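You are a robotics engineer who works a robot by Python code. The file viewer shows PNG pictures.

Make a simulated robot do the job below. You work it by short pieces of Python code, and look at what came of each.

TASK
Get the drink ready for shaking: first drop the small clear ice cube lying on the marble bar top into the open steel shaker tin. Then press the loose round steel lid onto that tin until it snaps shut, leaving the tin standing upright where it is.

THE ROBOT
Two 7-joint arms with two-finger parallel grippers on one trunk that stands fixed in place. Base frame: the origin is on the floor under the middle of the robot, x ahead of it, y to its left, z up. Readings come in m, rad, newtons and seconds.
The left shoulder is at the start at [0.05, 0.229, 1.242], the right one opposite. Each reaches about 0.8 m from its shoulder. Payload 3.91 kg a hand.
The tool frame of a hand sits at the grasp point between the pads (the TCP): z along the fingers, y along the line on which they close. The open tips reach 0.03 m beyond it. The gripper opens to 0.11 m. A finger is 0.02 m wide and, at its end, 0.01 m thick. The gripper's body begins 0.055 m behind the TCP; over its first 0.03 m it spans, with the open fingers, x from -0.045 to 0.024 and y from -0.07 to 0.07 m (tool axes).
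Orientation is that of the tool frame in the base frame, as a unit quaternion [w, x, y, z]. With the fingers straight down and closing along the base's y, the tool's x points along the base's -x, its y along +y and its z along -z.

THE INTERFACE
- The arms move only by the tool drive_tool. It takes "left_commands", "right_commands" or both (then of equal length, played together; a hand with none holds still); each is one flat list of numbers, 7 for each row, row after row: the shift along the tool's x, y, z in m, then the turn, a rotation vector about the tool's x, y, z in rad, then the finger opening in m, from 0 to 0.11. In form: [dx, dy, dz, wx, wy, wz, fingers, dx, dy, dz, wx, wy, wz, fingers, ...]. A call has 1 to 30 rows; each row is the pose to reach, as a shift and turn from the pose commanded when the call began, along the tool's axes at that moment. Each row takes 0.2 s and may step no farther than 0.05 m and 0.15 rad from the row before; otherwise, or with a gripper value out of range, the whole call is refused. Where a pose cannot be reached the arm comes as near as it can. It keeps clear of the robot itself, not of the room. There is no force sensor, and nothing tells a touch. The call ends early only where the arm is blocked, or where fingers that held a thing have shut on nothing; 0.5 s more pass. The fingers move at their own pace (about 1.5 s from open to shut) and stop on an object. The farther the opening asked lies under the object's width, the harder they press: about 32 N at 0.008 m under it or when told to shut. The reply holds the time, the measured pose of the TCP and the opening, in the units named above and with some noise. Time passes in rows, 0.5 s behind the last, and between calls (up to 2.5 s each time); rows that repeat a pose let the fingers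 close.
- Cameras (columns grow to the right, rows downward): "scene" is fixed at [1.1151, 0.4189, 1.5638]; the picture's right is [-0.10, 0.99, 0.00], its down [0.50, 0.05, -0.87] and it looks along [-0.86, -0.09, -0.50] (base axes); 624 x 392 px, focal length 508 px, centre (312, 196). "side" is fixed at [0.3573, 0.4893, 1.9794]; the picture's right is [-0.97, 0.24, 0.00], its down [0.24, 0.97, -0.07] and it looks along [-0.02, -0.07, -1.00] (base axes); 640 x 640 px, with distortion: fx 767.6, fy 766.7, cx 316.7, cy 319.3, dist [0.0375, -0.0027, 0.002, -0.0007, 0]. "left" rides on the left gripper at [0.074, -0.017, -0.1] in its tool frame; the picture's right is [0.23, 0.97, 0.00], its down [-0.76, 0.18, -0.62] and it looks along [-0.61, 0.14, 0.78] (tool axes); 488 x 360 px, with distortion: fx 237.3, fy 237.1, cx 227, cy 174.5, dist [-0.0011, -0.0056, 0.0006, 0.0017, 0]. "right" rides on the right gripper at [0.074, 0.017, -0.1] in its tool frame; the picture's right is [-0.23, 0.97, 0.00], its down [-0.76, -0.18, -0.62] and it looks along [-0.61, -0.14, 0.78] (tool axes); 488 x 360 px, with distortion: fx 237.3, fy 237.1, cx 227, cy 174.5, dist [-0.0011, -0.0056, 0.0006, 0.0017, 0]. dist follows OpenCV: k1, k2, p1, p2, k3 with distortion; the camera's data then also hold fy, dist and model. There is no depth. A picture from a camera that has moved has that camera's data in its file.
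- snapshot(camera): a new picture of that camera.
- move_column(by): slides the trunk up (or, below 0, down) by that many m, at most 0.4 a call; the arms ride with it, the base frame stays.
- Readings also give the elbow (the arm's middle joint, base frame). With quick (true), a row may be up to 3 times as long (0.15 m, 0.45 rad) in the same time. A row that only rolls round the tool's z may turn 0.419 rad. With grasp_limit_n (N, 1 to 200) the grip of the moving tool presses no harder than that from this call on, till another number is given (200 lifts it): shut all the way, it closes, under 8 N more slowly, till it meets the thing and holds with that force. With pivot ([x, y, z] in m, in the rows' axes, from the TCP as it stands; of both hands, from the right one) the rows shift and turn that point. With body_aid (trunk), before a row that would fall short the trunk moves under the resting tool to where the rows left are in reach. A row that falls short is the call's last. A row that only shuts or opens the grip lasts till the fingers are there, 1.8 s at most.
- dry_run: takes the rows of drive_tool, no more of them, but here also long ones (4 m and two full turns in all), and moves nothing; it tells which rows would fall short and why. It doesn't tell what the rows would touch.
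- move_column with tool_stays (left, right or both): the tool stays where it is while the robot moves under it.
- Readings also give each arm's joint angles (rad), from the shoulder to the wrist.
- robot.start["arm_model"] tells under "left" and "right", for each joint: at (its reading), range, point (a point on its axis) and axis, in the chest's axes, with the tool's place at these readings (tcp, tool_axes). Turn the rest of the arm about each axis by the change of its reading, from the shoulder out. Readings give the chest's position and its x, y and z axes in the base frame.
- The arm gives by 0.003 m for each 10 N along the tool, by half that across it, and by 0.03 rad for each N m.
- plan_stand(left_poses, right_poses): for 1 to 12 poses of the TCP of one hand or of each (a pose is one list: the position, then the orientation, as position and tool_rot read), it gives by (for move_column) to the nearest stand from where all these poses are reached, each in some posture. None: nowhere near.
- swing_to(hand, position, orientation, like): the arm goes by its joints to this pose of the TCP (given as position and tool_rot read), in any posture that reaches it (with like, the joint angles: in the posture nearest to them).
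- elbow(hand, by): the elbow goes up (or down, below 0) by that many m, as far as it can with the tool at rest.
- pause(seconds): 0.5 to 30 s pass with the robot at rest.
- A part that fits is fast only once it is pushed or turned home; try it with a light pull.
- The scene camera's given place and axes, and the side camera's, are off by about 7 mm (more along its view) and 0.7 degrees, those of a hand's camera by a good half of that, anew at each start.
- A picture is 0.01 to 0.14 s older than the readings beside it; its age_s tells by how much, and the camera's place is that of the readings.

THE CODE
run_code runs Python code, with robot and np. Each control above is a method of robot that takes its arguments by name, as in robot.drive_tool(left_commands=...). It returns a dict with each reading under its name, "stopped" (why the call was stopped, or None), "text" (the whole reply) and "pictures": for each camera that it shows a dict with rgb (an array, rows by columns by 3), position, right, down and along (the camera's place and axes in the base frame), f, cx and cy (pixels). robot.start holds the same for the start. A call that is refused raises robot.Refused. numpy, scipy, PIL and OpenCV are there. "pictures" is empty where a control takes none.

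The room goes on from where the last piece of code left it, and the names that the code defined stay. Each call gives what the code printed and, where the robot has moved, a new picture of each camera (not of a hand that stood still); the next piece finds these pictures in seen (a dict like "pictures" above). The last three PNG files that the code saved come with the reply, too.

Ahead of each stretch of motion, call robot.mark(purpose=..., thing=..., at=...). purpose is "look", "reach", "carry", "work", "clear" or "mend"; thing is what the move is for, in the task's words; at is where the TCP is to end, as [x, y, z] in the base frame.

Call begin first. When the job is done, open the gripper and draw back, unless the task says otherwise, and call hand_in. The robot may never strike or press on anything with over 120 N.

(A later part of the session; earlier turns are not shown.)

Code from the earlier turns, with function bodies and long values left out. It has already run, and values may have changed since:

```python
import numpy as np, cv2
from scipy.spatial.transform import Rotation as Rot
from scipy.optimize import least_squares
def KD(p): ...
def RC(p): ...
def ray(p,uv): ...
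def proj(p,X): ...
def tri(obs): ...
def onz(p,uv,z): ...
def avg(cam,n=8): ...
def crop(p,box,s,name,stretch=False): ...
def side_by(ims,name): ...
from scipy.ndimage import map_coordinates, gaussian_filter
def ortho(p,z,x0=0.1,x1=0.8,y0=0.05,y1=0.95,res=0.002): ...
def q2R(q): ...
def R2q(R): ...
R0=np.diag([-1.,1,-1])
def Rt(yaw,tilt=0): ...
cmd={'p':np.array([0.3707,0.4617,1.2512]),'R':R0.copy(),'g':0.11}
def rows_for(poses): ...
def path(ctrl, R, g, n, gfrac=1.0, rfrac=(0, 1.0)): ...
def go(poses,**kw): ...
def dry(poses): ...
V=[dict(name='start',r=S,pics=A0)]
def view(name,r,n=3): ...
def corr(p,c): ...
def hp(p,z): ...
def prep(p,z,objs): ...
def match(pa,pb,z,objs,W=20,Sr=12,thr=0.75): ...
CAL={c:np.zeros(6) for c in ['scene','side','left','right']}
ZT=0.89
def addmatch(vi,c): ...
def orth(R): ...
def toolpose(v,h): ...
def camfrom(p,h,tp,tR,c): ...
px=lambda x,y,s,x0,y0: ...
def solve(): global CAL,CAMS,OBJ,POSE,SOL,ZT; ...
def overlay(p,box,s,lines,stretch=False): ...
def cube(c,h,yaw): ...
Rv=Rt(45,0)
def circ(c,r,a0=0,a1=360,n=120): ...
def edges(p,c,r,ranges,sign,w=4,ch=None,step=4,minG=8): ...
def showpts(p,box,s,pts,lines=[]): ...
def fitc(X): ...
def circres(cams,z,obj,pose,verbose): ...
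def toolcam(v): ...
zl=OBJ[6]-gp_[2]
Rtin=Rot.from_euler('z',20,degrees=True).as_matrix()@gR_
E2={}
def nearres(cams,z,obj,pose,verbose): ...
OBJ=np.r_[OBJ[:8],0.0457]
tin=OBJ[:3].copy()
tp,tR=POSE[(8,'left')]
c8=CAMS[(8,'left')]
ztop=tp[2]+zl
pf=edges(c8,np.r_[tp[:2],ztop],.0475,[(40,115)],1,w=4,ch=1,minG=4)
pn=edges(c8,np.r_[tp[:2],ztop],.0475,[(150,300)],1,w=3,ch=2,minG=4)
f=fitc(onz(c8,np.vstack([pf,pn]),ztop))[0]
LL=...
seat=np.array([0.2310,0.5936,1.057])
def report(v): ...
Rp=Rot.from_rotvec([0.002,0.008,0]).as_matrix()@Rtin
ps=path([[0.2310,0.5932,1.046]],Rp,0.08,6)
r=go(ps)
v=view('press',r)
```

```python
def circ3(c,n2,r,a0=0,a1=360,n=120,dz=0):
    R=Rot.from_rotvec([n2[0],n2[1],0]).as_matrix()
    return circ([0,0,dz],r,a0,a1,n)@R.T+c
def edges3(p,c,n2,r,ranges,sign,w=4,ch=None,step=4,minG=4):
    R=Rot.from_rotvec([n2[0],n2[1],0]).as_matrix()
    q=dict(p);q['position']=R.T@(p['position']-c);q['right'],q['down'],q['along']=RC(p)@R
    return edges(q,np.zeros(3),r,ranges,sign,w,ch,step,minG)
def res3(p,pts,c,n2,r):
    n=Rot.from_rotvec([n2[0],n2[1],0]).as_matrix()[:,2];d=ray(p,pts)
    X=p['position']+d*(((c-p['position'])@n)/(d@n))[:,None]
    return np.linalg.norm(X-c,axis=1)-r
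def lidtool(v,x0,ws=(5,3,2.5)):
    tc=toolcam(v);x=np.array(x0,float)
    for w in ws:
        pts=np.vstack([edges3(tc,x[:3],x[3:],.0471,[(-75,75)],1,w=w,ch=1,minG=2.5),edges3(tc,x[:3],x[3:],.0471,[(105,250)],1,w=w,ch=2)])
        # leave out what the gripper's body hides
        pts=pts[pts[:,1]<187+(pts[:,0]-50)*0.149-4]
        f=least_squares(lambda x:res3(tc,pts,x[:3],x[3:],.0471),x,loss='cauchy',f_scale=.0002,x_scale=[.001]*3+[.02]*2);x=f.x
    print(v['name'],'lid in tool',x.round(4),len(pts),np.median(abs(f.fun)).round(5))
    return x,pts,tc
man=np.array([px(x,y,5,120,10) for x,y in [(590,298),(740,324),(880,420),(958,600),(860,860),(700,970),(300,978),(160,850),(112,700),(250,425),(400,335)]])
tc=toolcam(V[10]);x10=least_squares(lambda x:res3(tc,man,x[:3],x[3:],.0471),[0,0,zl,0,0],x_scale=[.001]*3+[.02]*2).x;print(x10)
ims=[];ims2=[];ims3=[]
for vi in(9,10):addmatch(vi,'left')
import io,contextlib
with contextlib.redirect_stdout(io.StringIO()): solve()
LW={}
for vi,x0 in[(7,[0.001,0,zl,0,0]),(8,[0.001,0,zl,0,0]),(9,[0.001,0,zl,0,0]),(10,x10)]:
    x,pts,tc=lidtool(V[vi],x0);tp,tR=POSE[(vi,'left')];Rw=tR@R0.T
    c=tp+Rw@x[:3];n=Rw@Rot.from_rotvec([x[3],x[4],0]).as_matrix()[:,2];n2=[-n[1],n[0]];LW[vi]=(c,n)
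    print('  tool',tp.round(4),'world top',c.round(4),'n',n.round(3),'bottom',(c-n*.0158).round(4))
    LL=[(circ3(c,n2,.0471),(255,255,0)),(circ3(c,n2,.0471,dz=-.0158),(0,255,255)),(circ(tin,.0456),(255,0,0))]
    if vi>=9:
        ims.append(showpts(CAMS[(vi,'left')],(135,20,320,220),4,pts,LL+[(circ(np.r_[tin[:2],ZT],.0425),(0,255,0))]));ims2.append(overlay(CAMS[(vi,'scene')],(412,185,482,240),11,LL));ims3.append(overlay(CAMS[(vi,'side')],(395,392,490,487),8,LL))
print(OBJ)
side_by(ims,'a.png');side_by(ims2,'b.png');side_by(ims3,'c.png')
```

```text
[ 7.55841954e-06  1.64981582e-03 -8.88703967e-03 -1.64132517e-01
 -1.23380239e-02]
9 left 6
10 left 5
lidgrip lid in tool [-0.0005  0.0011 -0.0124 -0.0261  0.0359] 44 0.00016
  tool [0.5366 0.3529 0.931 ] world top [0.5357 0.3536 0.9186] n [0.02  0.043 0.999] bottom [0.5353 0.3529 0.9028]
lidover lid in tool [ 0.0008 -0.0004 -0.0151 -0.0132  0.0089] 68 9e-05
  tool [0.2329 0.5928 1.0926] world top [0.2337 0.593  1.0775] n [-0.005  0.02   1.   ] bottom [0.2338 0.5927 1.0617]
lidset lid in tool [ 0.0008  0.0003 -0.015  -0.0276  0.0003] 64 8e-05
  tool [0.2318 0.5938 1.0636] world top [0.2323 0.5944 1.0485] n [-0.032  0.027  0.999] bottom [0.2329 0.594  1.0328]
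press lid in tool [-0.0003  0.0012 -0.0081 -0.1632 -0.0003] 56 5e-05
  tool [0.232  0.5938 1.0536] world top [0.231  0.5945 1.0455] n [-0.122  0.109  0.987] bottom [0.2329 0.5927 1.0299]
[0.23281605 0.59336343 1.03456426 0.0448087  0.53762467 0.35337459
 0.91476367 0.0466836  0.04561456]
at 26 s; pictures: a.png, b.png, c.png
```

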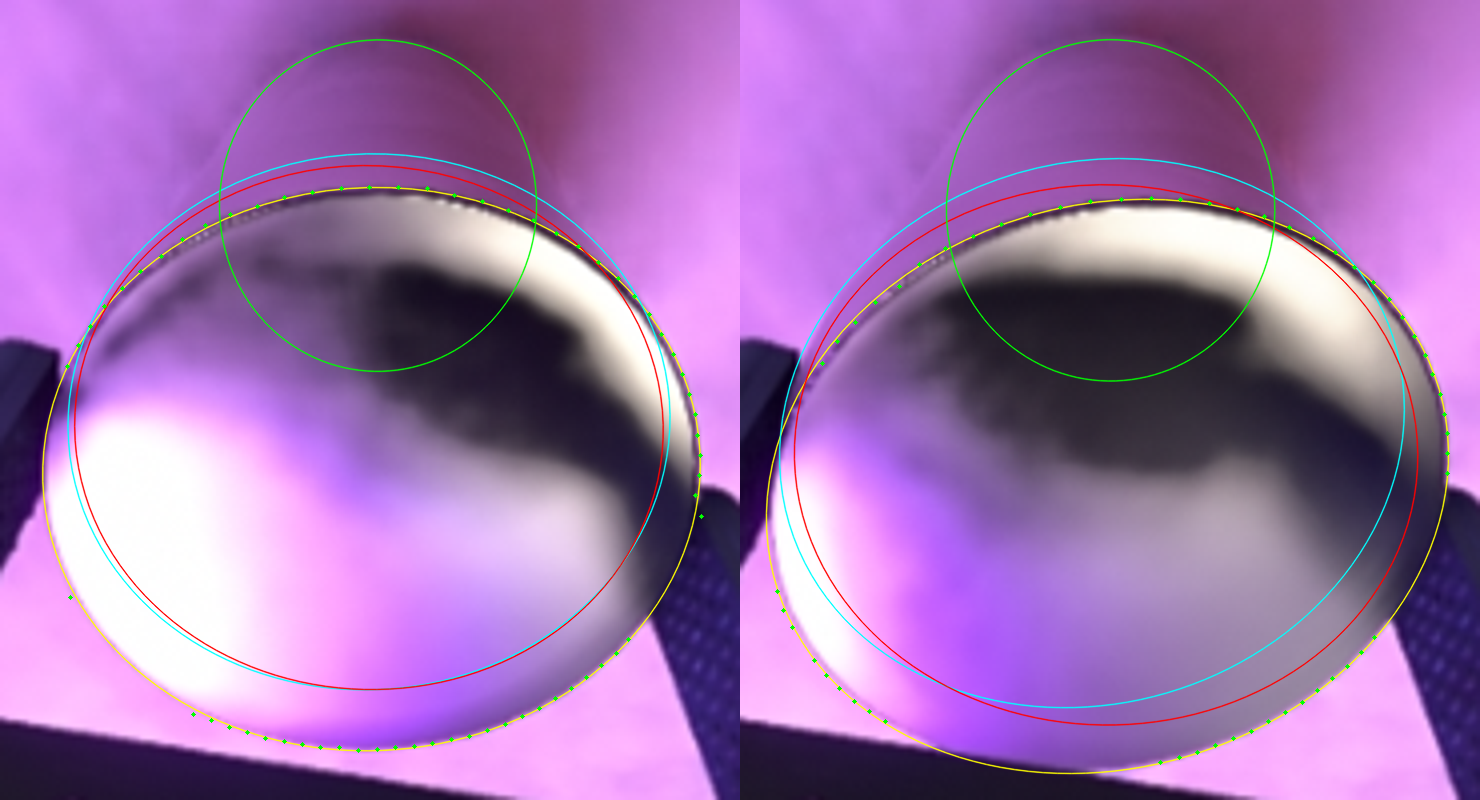

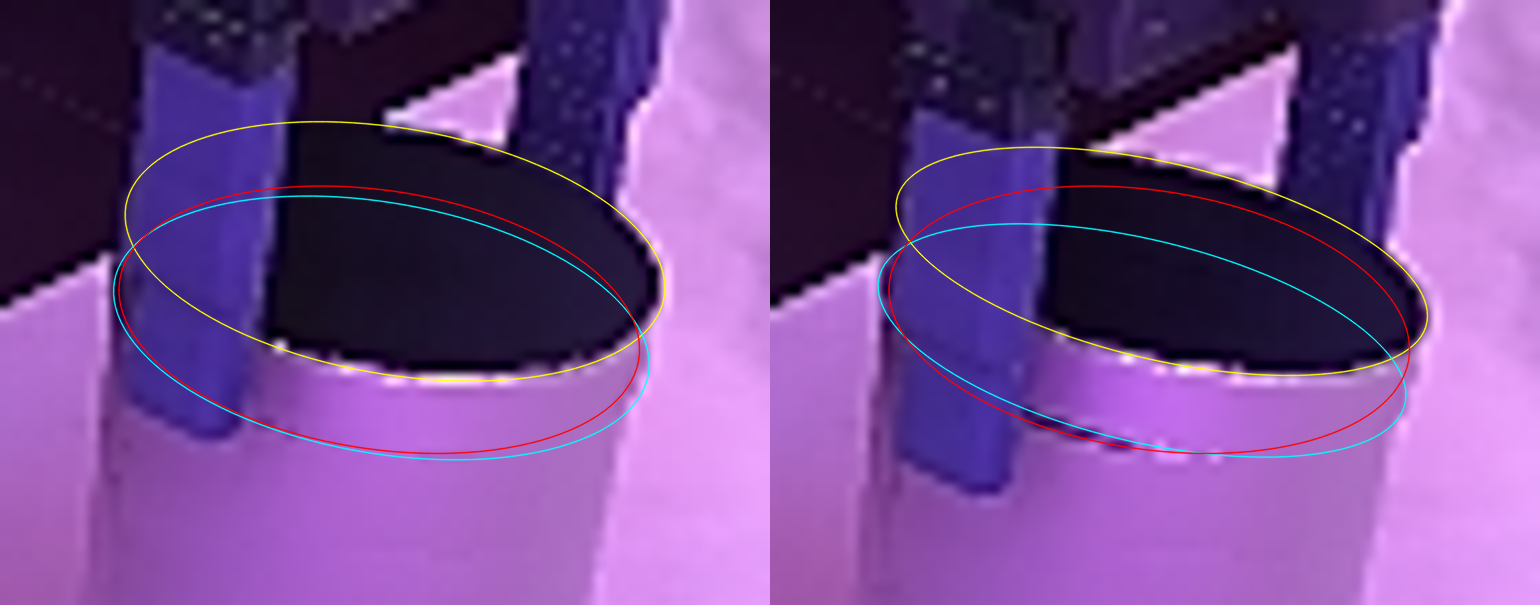

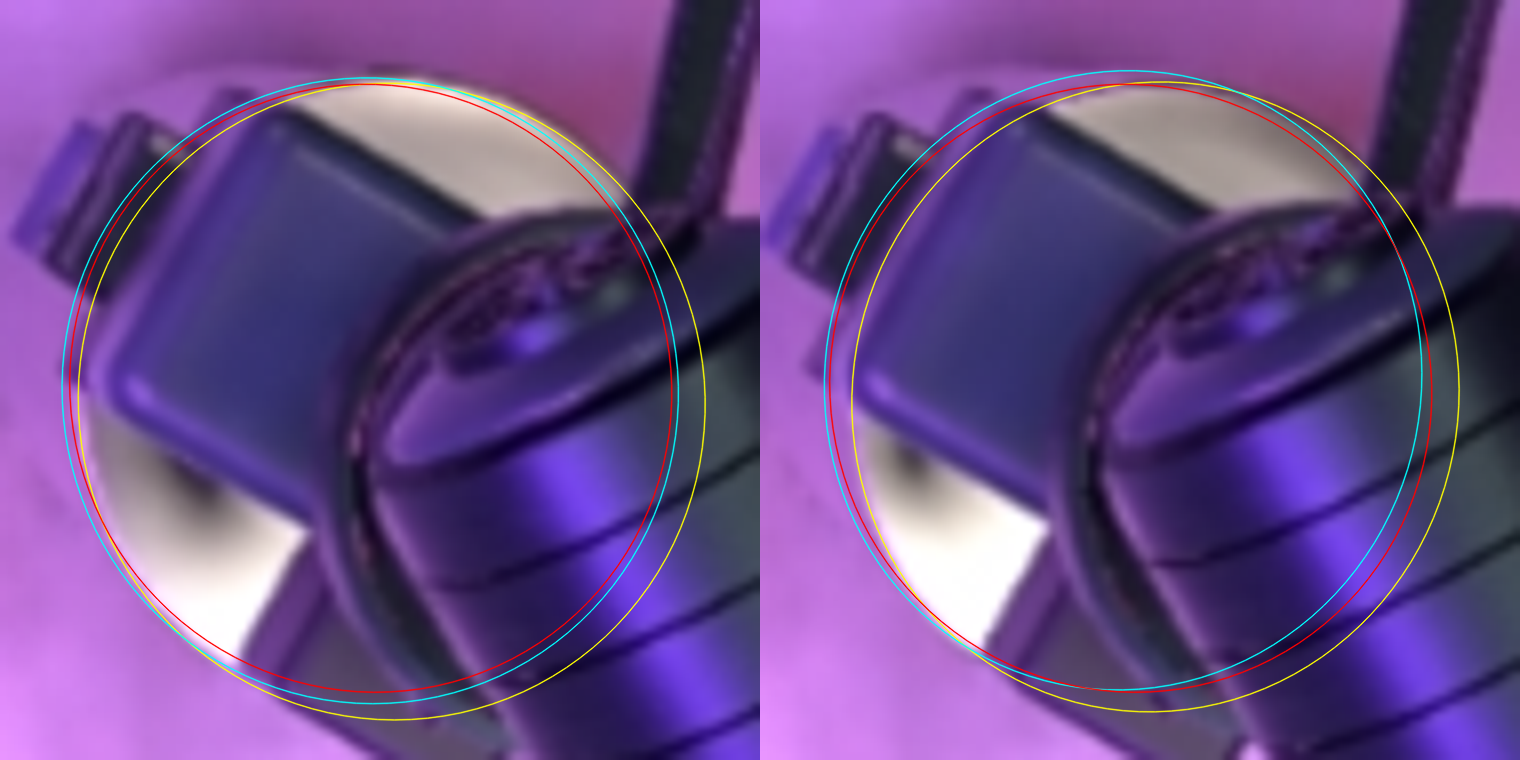

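```python
robot.mark(purpose='mend',thing='round steel lid',at=[0.2322,0.5928,1.054])
ps=path([[0.2315,0.5932,1.0535]],Rtin,0.08,3);ps+=[(ps[-1][0],Rtin,0.11)]
r=go(ps);v=view('release',r);report(v)
```

```text
stopped None pos [0.2316, 0.5929, 1.0553] err mm [ 0.1 -0.3  1.8] rot err [ 0.0029 -0.0001  0.0005] open 0.1099 q [0.808, 2.145, -0.836, 1.737, 1.96, -1.56, 0.525] elbow [-0.0519, 0.5001, 1.2408] chest [-0.0, -0.0004, 1.1236]
tool [0.232  0.5927 1.0543] [ 0.5 -0.5  0.8] [-0.0007 -0.0016  0.0012]
lid in tool (array([0.0028, 0.0012, 0.0487]), np.float64(0.00099))
at 27 s; pictures: scene, left, side, a.png, b.png
```

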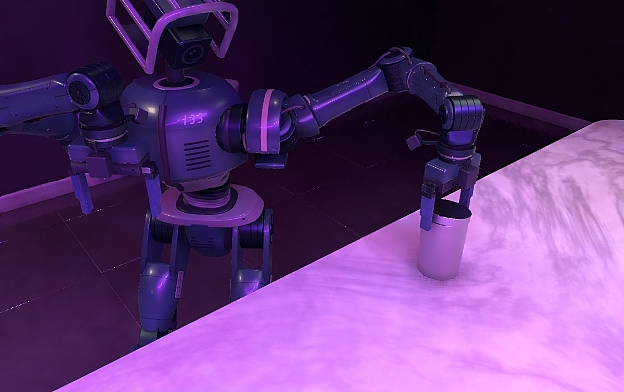

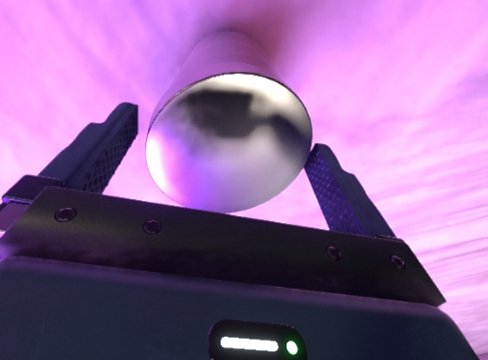

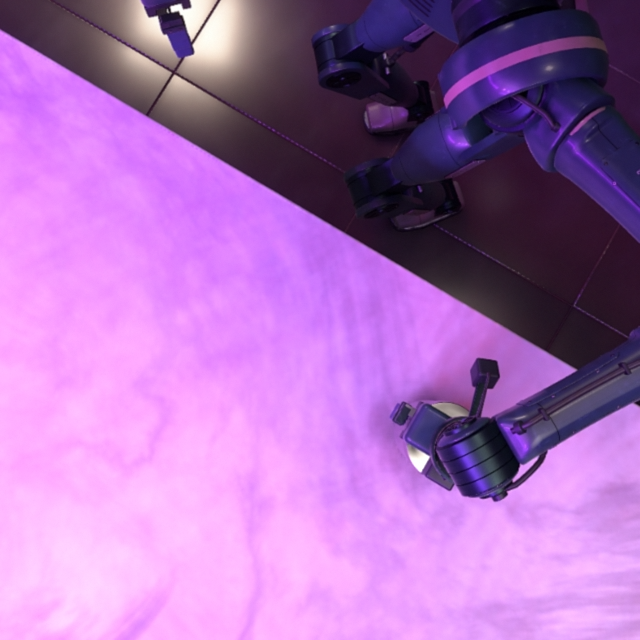

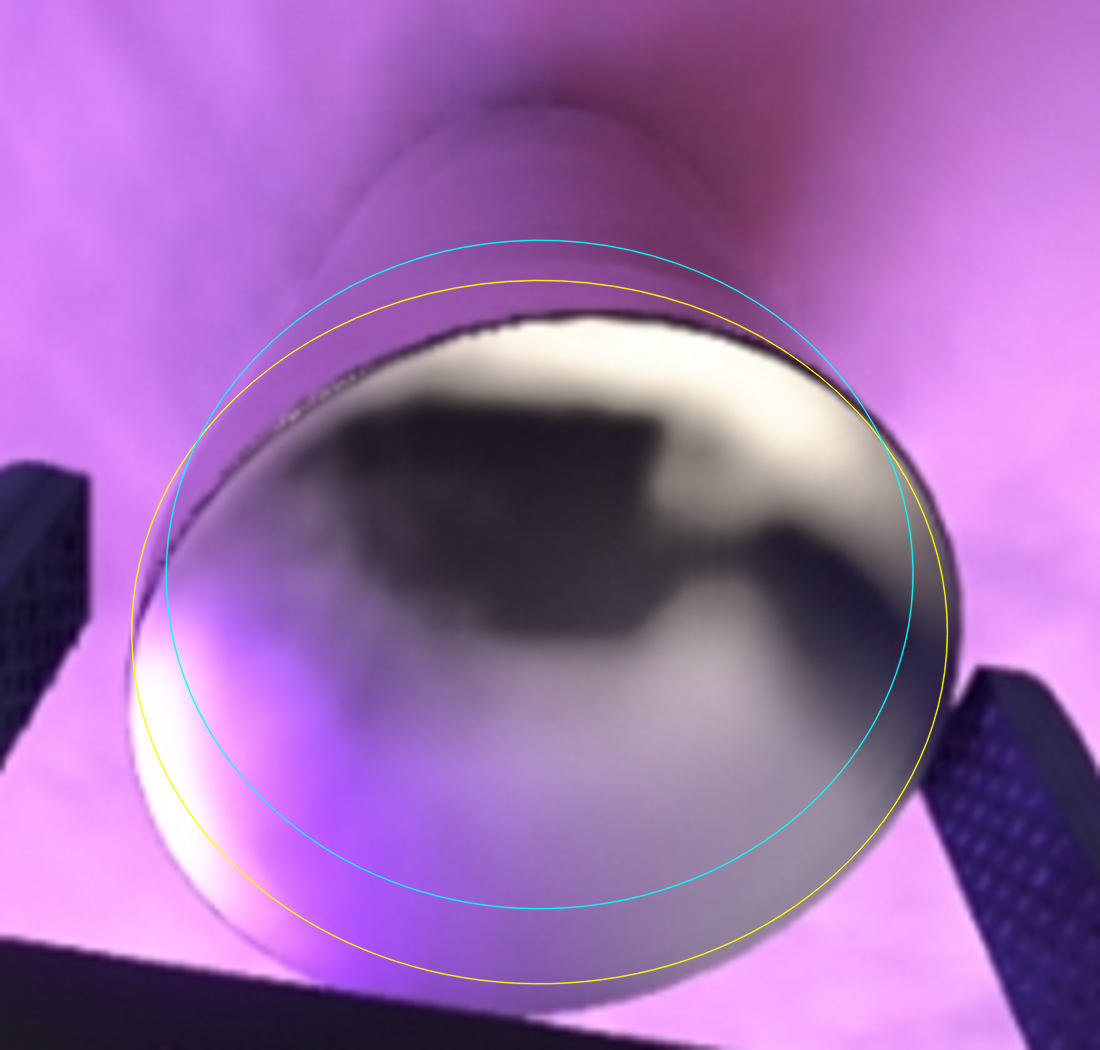

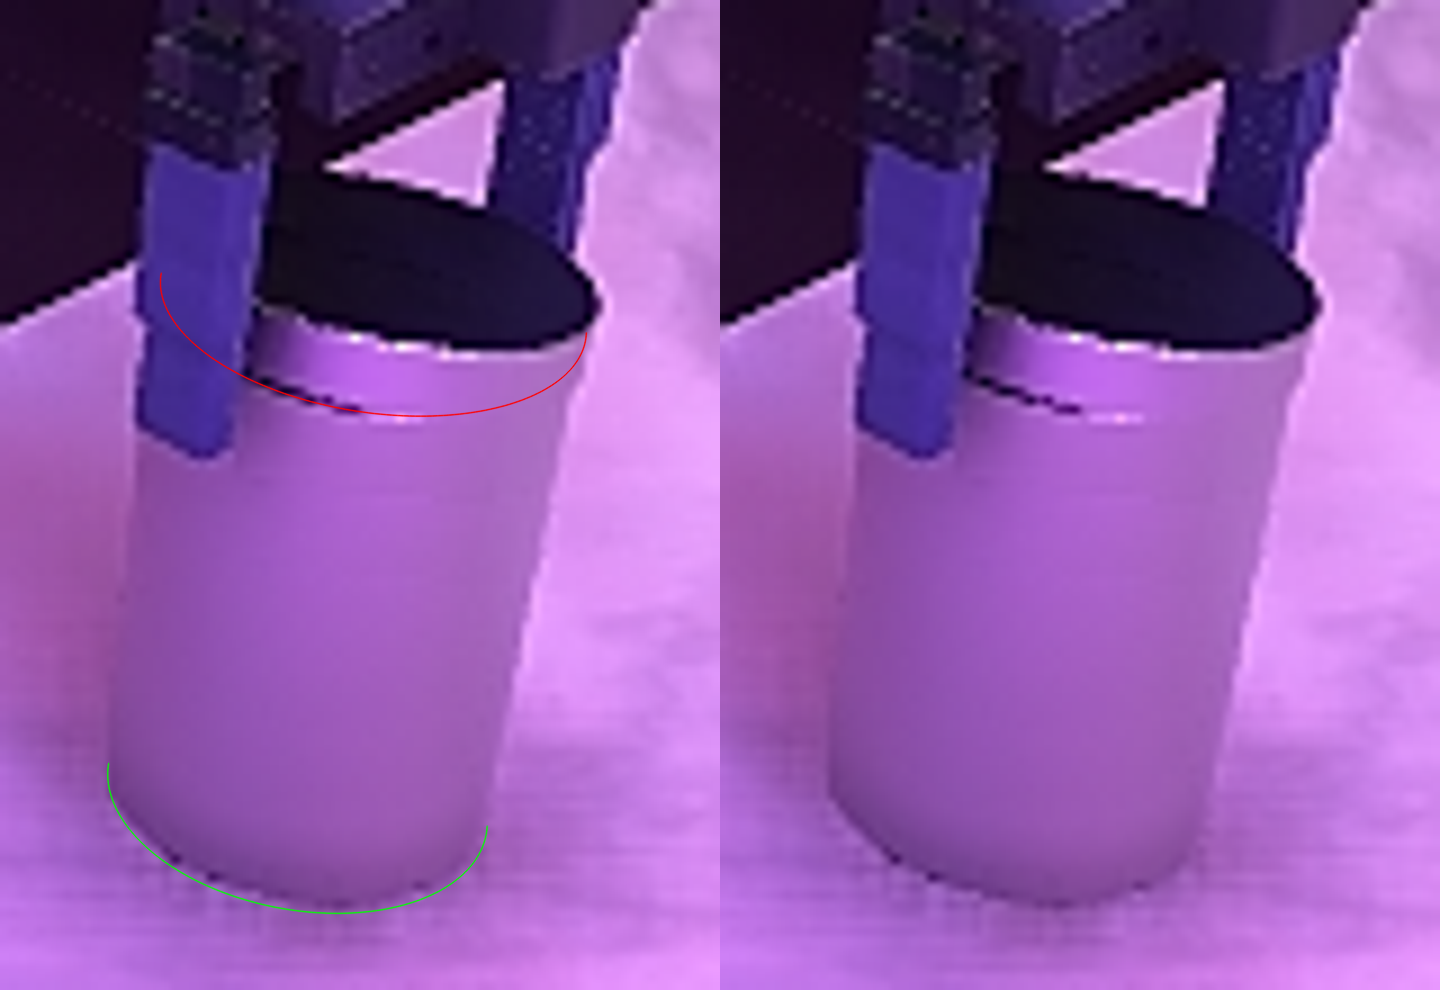

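```python
addmatch(11,'left')
with contextlib.redirect_stdout(io.StringIO()): solve()
def lidworld(vi,x0):
    x,pts,tc=lidtool(V[vi],x0);tp,tR=POSE[(vi,'left')];Rw=tR@R0.T
    c=tp+Rw@x[:3];n=Rw@Rot.from_rotvec([x[3],x[4],0]).as_matrix()[:,2];LW[vi]=(c,n)
    print('  tool',tp.round(4),'world top',c.round(4),'n',n.round(3),'bottom',(c-n*.0158).round(4));return x
x11=lidworld(11,[0.0003,0.0025,-0.009,-0.163,0])
def enh(p,box,s,gain=6):
    a=np.asarray(p['rgb'],float);g=a.mean(2);h=(g-gaussian_filter(g,3))*gain+128
    return crop(dict(rgb=np.dstack([h]*3)),box,s,None)
side_by([enh(V[11]['pics']['left'],(135,20,320,160),4),enh(V[9]['pics']['left'],(135,20,320,160),4)],'a.png')
side_by([crop(V[i]['pics']['scene'],(412,190,480,285),6,None) for i in (6,9,10,11)],'b.png')
side_by([crop(V[5]['pics']['left'],(140,100,180,170),12,None),crop(V[5]['pics']['left'],(285,110,325,180),12,None),crop(V[11]['pics']['side'],(395,395,445,480),10,None)],'c.png')
# shift of the tin's silhouettes in the scene camera
for i in (0,6,8,9,10,11):
    g=V[i]['pics']['scene']['rgb'][...,1];o=[]
    for rows,xf,sg in [(range(235,260),lambda y:419.6-(y-238)*0.08,-1),(range(228,250),lambda y:467.8-(y-228)*0.19,1),(range(250,268),lambda y:467.8-(y-228)*0.19,1)]:
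        xs=[]
        for y in rows:
            x0=int(round(xf(y)));d=np.diff(g[y,x0-3:x0+4])*sg;d=d.clip(0)**2;xs.append((d*(np.arange(6)+x0-2.5)).sum()/d.sum())
        o.append(np.mean(xs))
    print(i,np.round(o,2))
```

```text
11 left 5
release lid in tool [ 0.0007  0.0025 -0.009  -0.1705 -0.0098] 61 9e-05
  tool [0.2321 0.5927 1.0543] world top [0.2309 0.5949 1.0452] n [-0.129  0.114  0.985] bottom [0.2329 0.5931 1.0297]
0 [418.16 465.31 461.2 ]
6 [418.16 465.31 461.22]
8 [418.03 465.31 461.22]
9 [418.05 465.2  461.21]
10 [418.2  465.31 461.3 ]
11 [417.82 465.   460.98]
at 27 s; pictures: a.png, b.png, c.png
```

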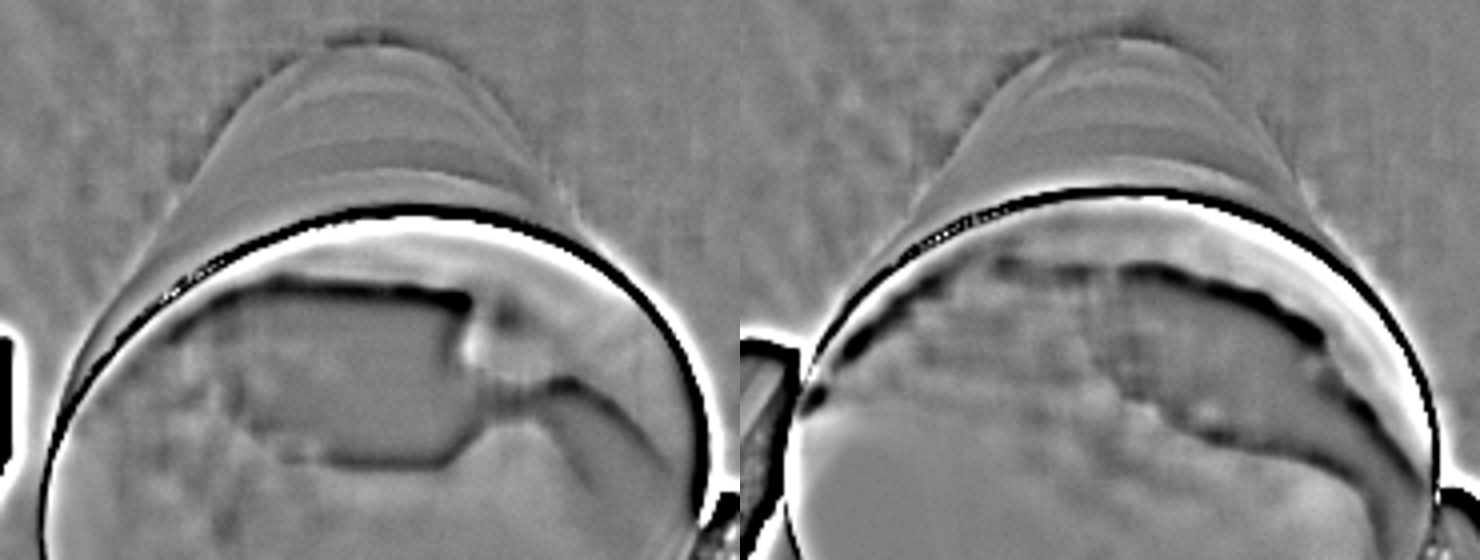

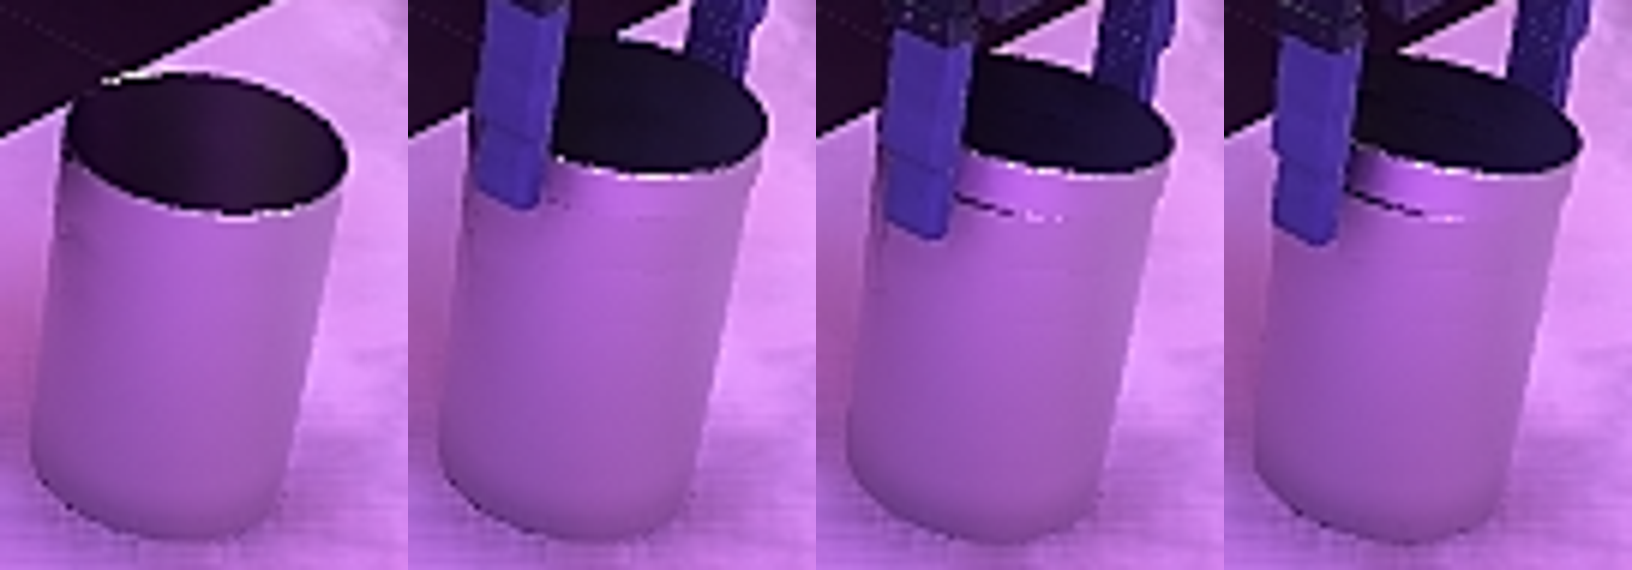

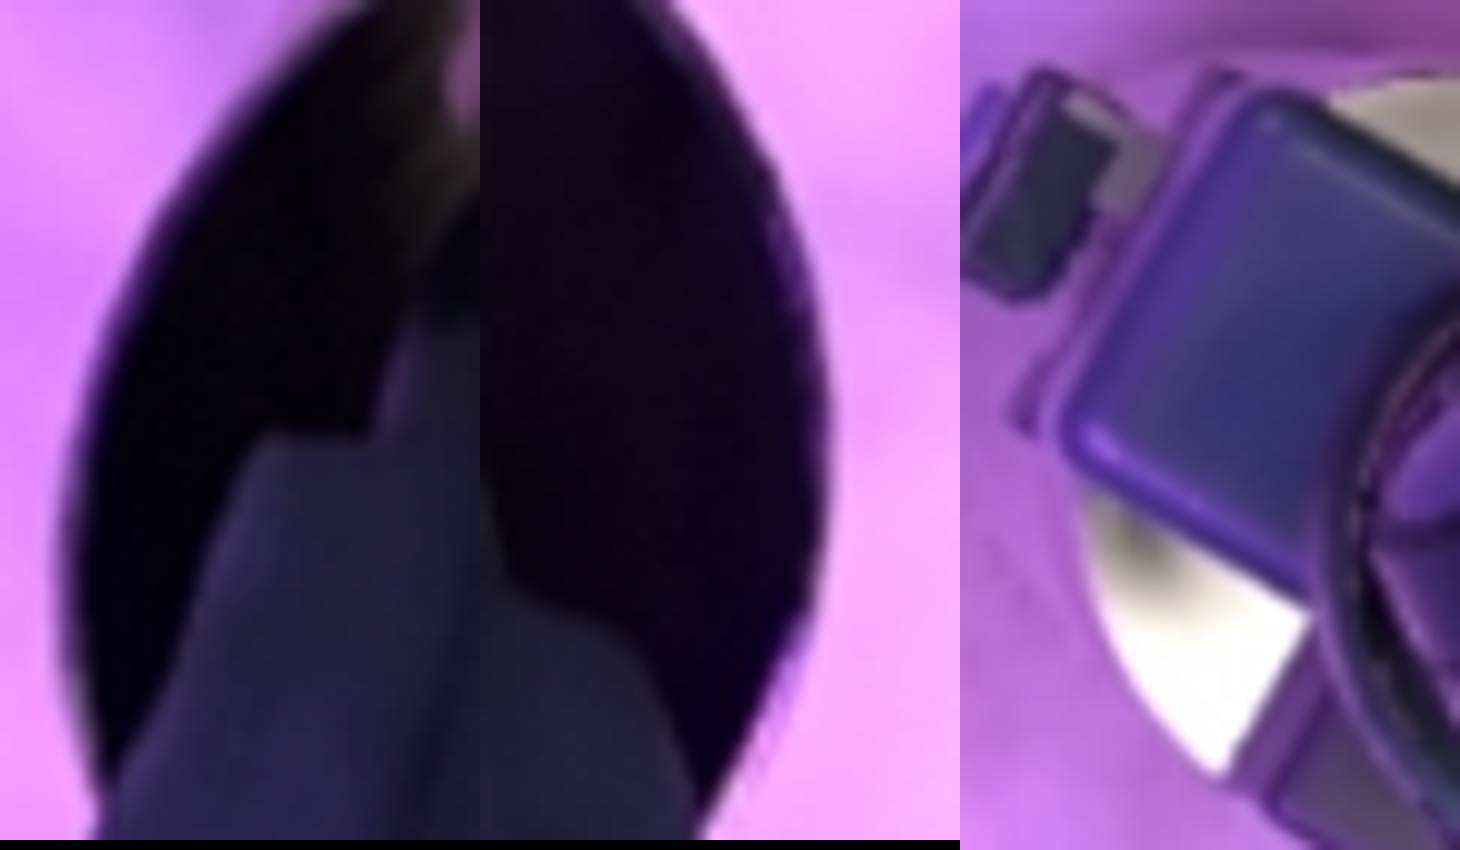

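```python
n=np.array([-0.125,0.102,0]);n[2]=np.sqrt(1-n@n)
ax=np.cross([0,0,1],n);th0=np.arcsin(np.linalg.norm(ax));ax/=np.linalg.norm(ax)
Rth=lambda th:Rot.from_rotvec(ax*th).as_matrix()
top=np.array([0.2310,0.5949,1.0445]);tcp=top+n*0.0135
robot.mark(purpose='mend',thing='round steel lid',at=[float(x) for x in tcp])
ps=path([tcp-[0.0004,-0.0005,0.0004]],Rth(th0)@Rv,0.11,4);ps+=[ps[-1],(ps[-1][0],ps[-1][1],0.0)]
r=go(ps);v=view('regrip',r);report(v)
addmatch(12,'left')
with contextlib.redirect_stdout(io.StringIO()): solve()
x12=lidworld(12,[0,0,-0.0125,-0.01,0])
def tinshift(i):
    g=V[i]['pics']['scene']['rgb'][...,1];o=[]
    for rows,xf,sg in [(range(235,260),lambda y:419.6-(y-238)*0.08,-1),(range(228,250),lambda y:467.8-(y-228)*0.19,1),(range(250,268),lambda y:467.8-(y-228)*0.19,1)]:
        xs=[]
        for y in rows:
            x0=int(round(xf(y)));d=np.diff(g[y,x0-4:x0+4])*sg;d=d.clip(0)**2;xs.append((d*(np.arange(7)+x0-3.5)).sum()/d.sum())
        o.append(np.mean(xs))
    print(i,V[i]['name'],np.round(o,2))
for i in(6,11,12):tinshift(i)
```

```text
stopped None pos [0.2288, 0.5974, 1.058] err mm [-0.1  0.6  0.6] rot err [-0.0009 -0.0017  0.001 ] open 0.0957 q [0.92, 2.164, -0.929, 1.691, 2.063, -1.52, 0.435] elbow [-0.0679, 0.4946, 1.2245] chest [-0.0, -0.0005, 1.1236]
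tool [0.2293 0.5968 1.0584] [ 0.4 -0.   1. ] [-0.103  -0.1266  0.0009]
lid in tool (array([0.002 , 0.0005, 0.0482]), np.float64(0.0002))
12 left 9
regrip lid in tool [ 0.0002 -0.     -0.0131 -0.0101  0.0053] 64 9e-05
  tool [0.2293 0.5962 1.0579] world top [0.2311 0.595  1.045 ] n [-0.129  0.114  0.985] bottom [0.2331 0.5932 1.0295]
6 prelid [418.07 465.3  461.21]
11 release [417.54 464.98 460.98]
12 regrip [417.71 465.01 460.96]
at 29 s; pictures: scene, left, side, a.png, b.png
```

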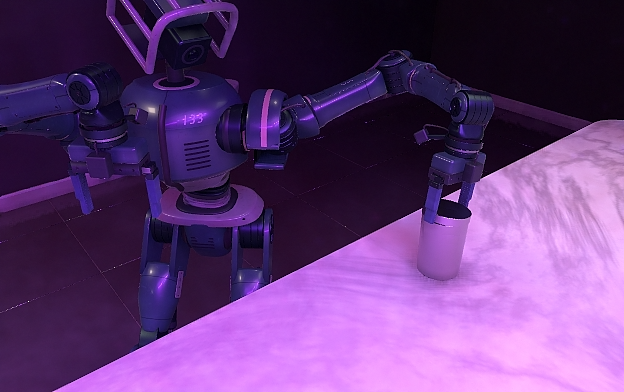

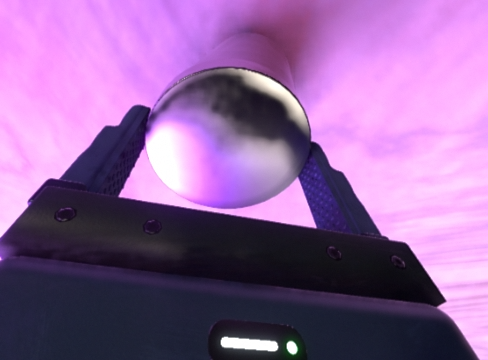

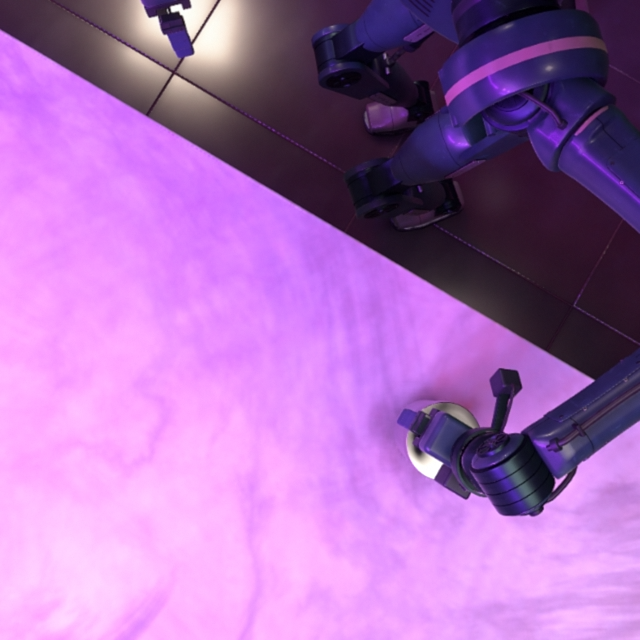

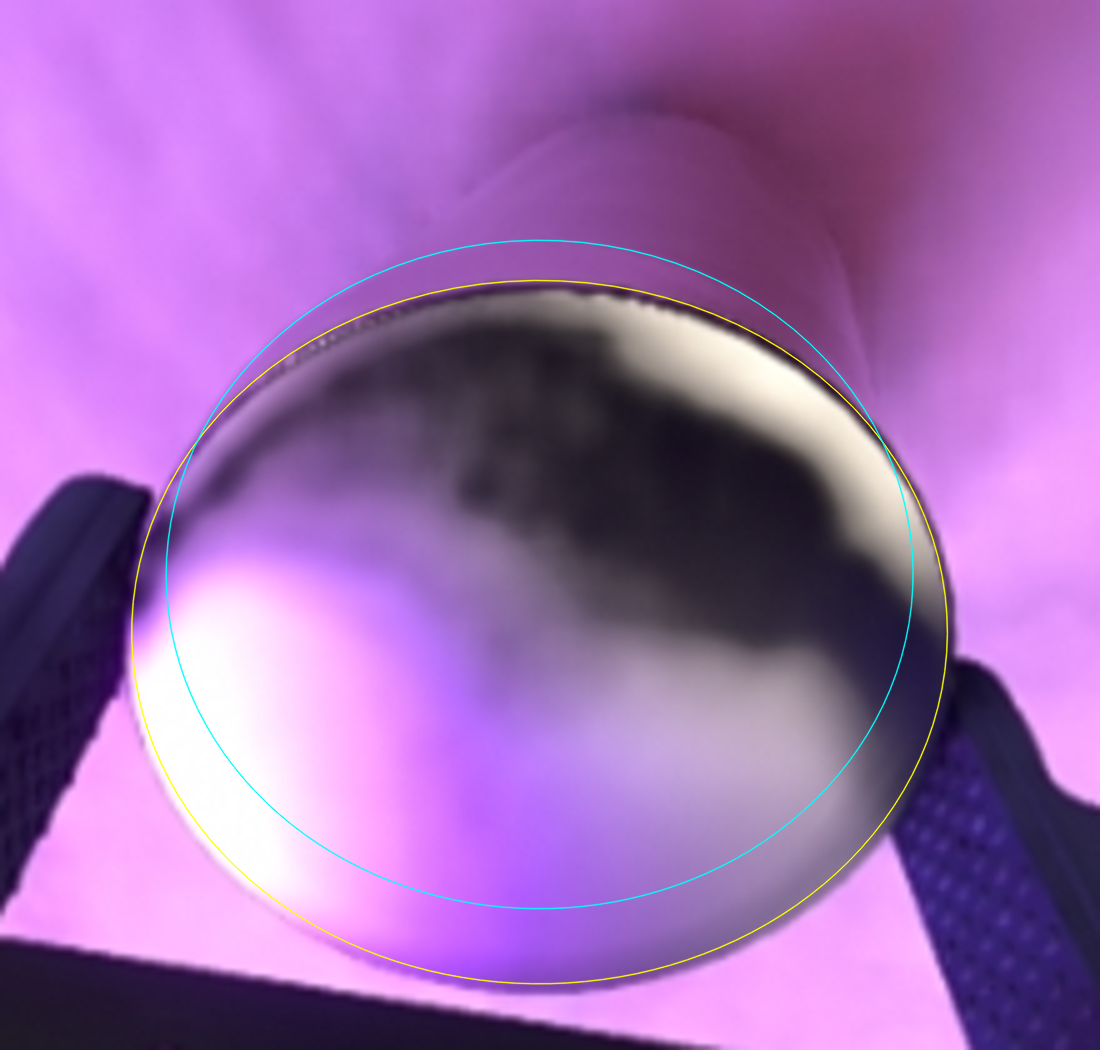

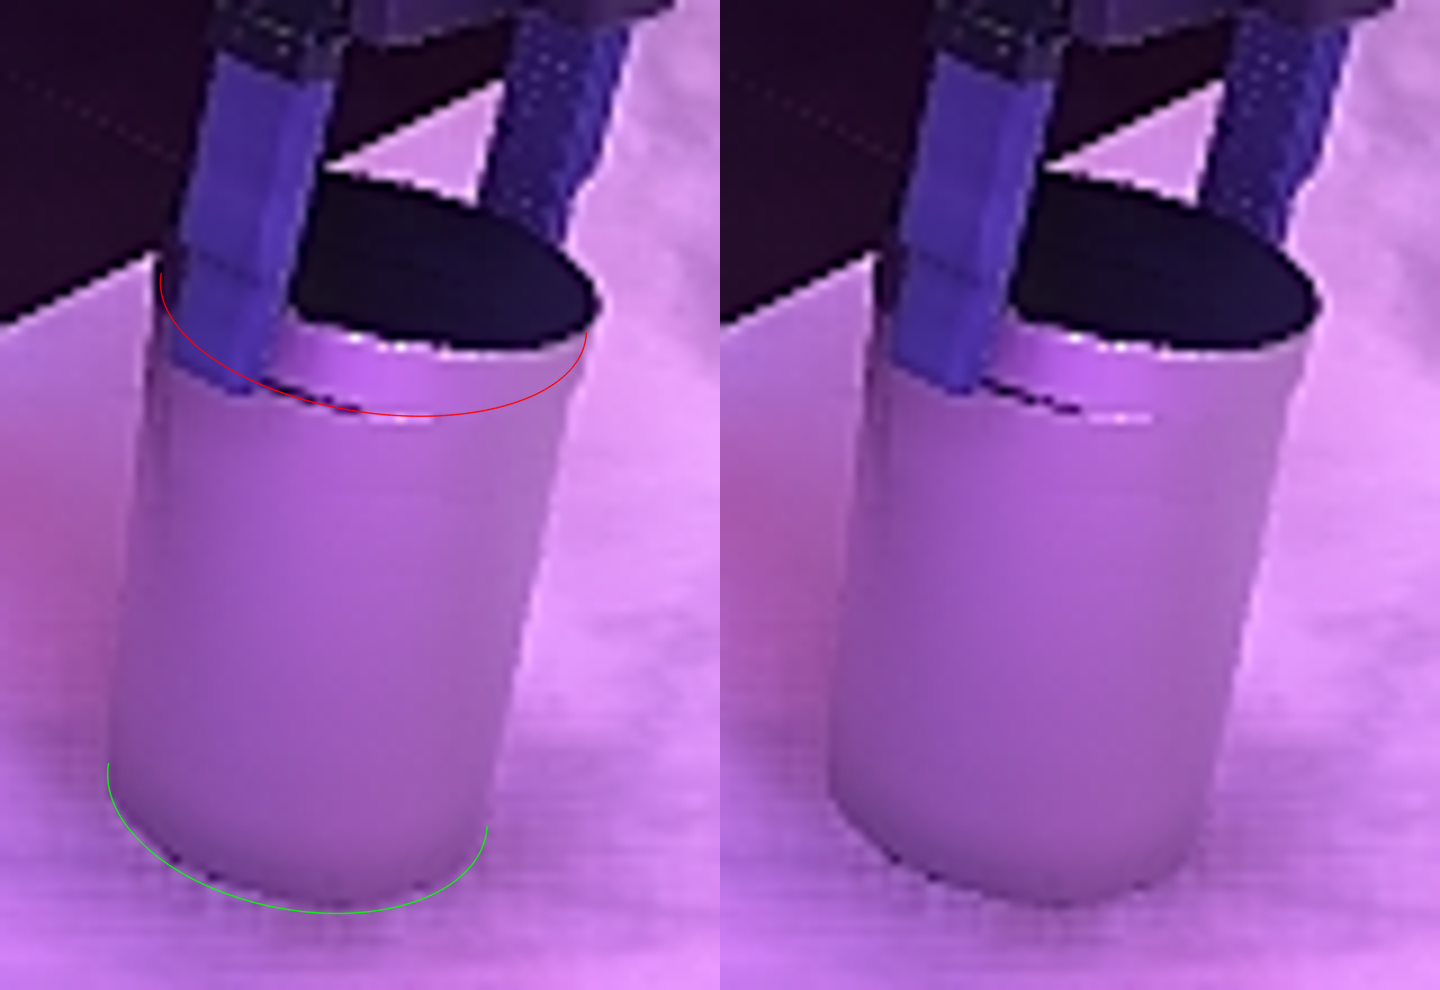

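```python
d=-np.r_[n[:2],0];d/=np.linalg.norm(d)
Ploc=d*0.024+np.array([0,0,-0.0135-0.0158])
P0=cmd['p']+Rth(th0)@Ploc
keys=[(0.145,.3,.2),(0.115,.9,.3),(0.08,1.5,.2),(0.05,1.8,0),(0.028,2.0,-.8),(0.01,2.1,-2.2),(0,2.2,-3.8),(0,2.3,-5.0)]
ps=[(P0+d*a*1e-3+[0,0,h*1e-3]-Rth(th)@Ploc,Rth(th)@Rv,0.0) for th,a,h in keys]
print(np.array([p for p,_,_ in ps]).round(4))
robot.mark(purpose='mend',thing='round steel lid',at=[float(x) for x in ps[-1][0]])
r=go(ps);v=view('level',r);report(v)
addmatch(13,'left')
with contextlib.redirect_stdout(io.StringIO()): solve()
x13=lidworld(13,x12);tinshift(13)
```

```text
[[0.2295 0.5963 1.0581]
 [0.2305 0.5954 1.059 ]
 [0.2317 0.5945 1.0599]
 [0.2326 0.5938 1.0604]
 [0.2333 0.5932 1.0602]
 [0.2337 0.5928 1.0592]
 [0.234  0.5926 1.0579]
 [0.2341 0.5925 1.0567]]
stopped None pos [0.2334, 0.5925, 1.0574] err mm [-0.7 -0.   0.7] rot err [0.0022 0.0052 0.005 ] open 0.0957 q [0.798, 2.138, -0.815, 1.73, 1.958, -1.576, 0.532] elbow [-0.0475, 0.4976, 1.241] chest [-0.0001, -0.0004, 1.1236]
tool [0.2333 0.5925 1.0571] [-0.8 -0.   0.4] [0.0017 0.0052 0.0038]
lid in tool (array([0.0021, 0.0005, 0.0482]), np.float64(0.0004))
13 left 4
level lid in tool [ 0.0001 -0.0001 -0.0126 -0.015   0.008 ] 59 9e-05
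  tool [0.2335 0.5927 1.0572] world top [0.2335 0.5928 1.0446] n [0.    0.014 1.   ] bottom [0.2335 0.5925 1.0288]
13 level [417.63 464.91 460.95]
at 31 s; pictures: scene, left, side, a.png, b.png
```

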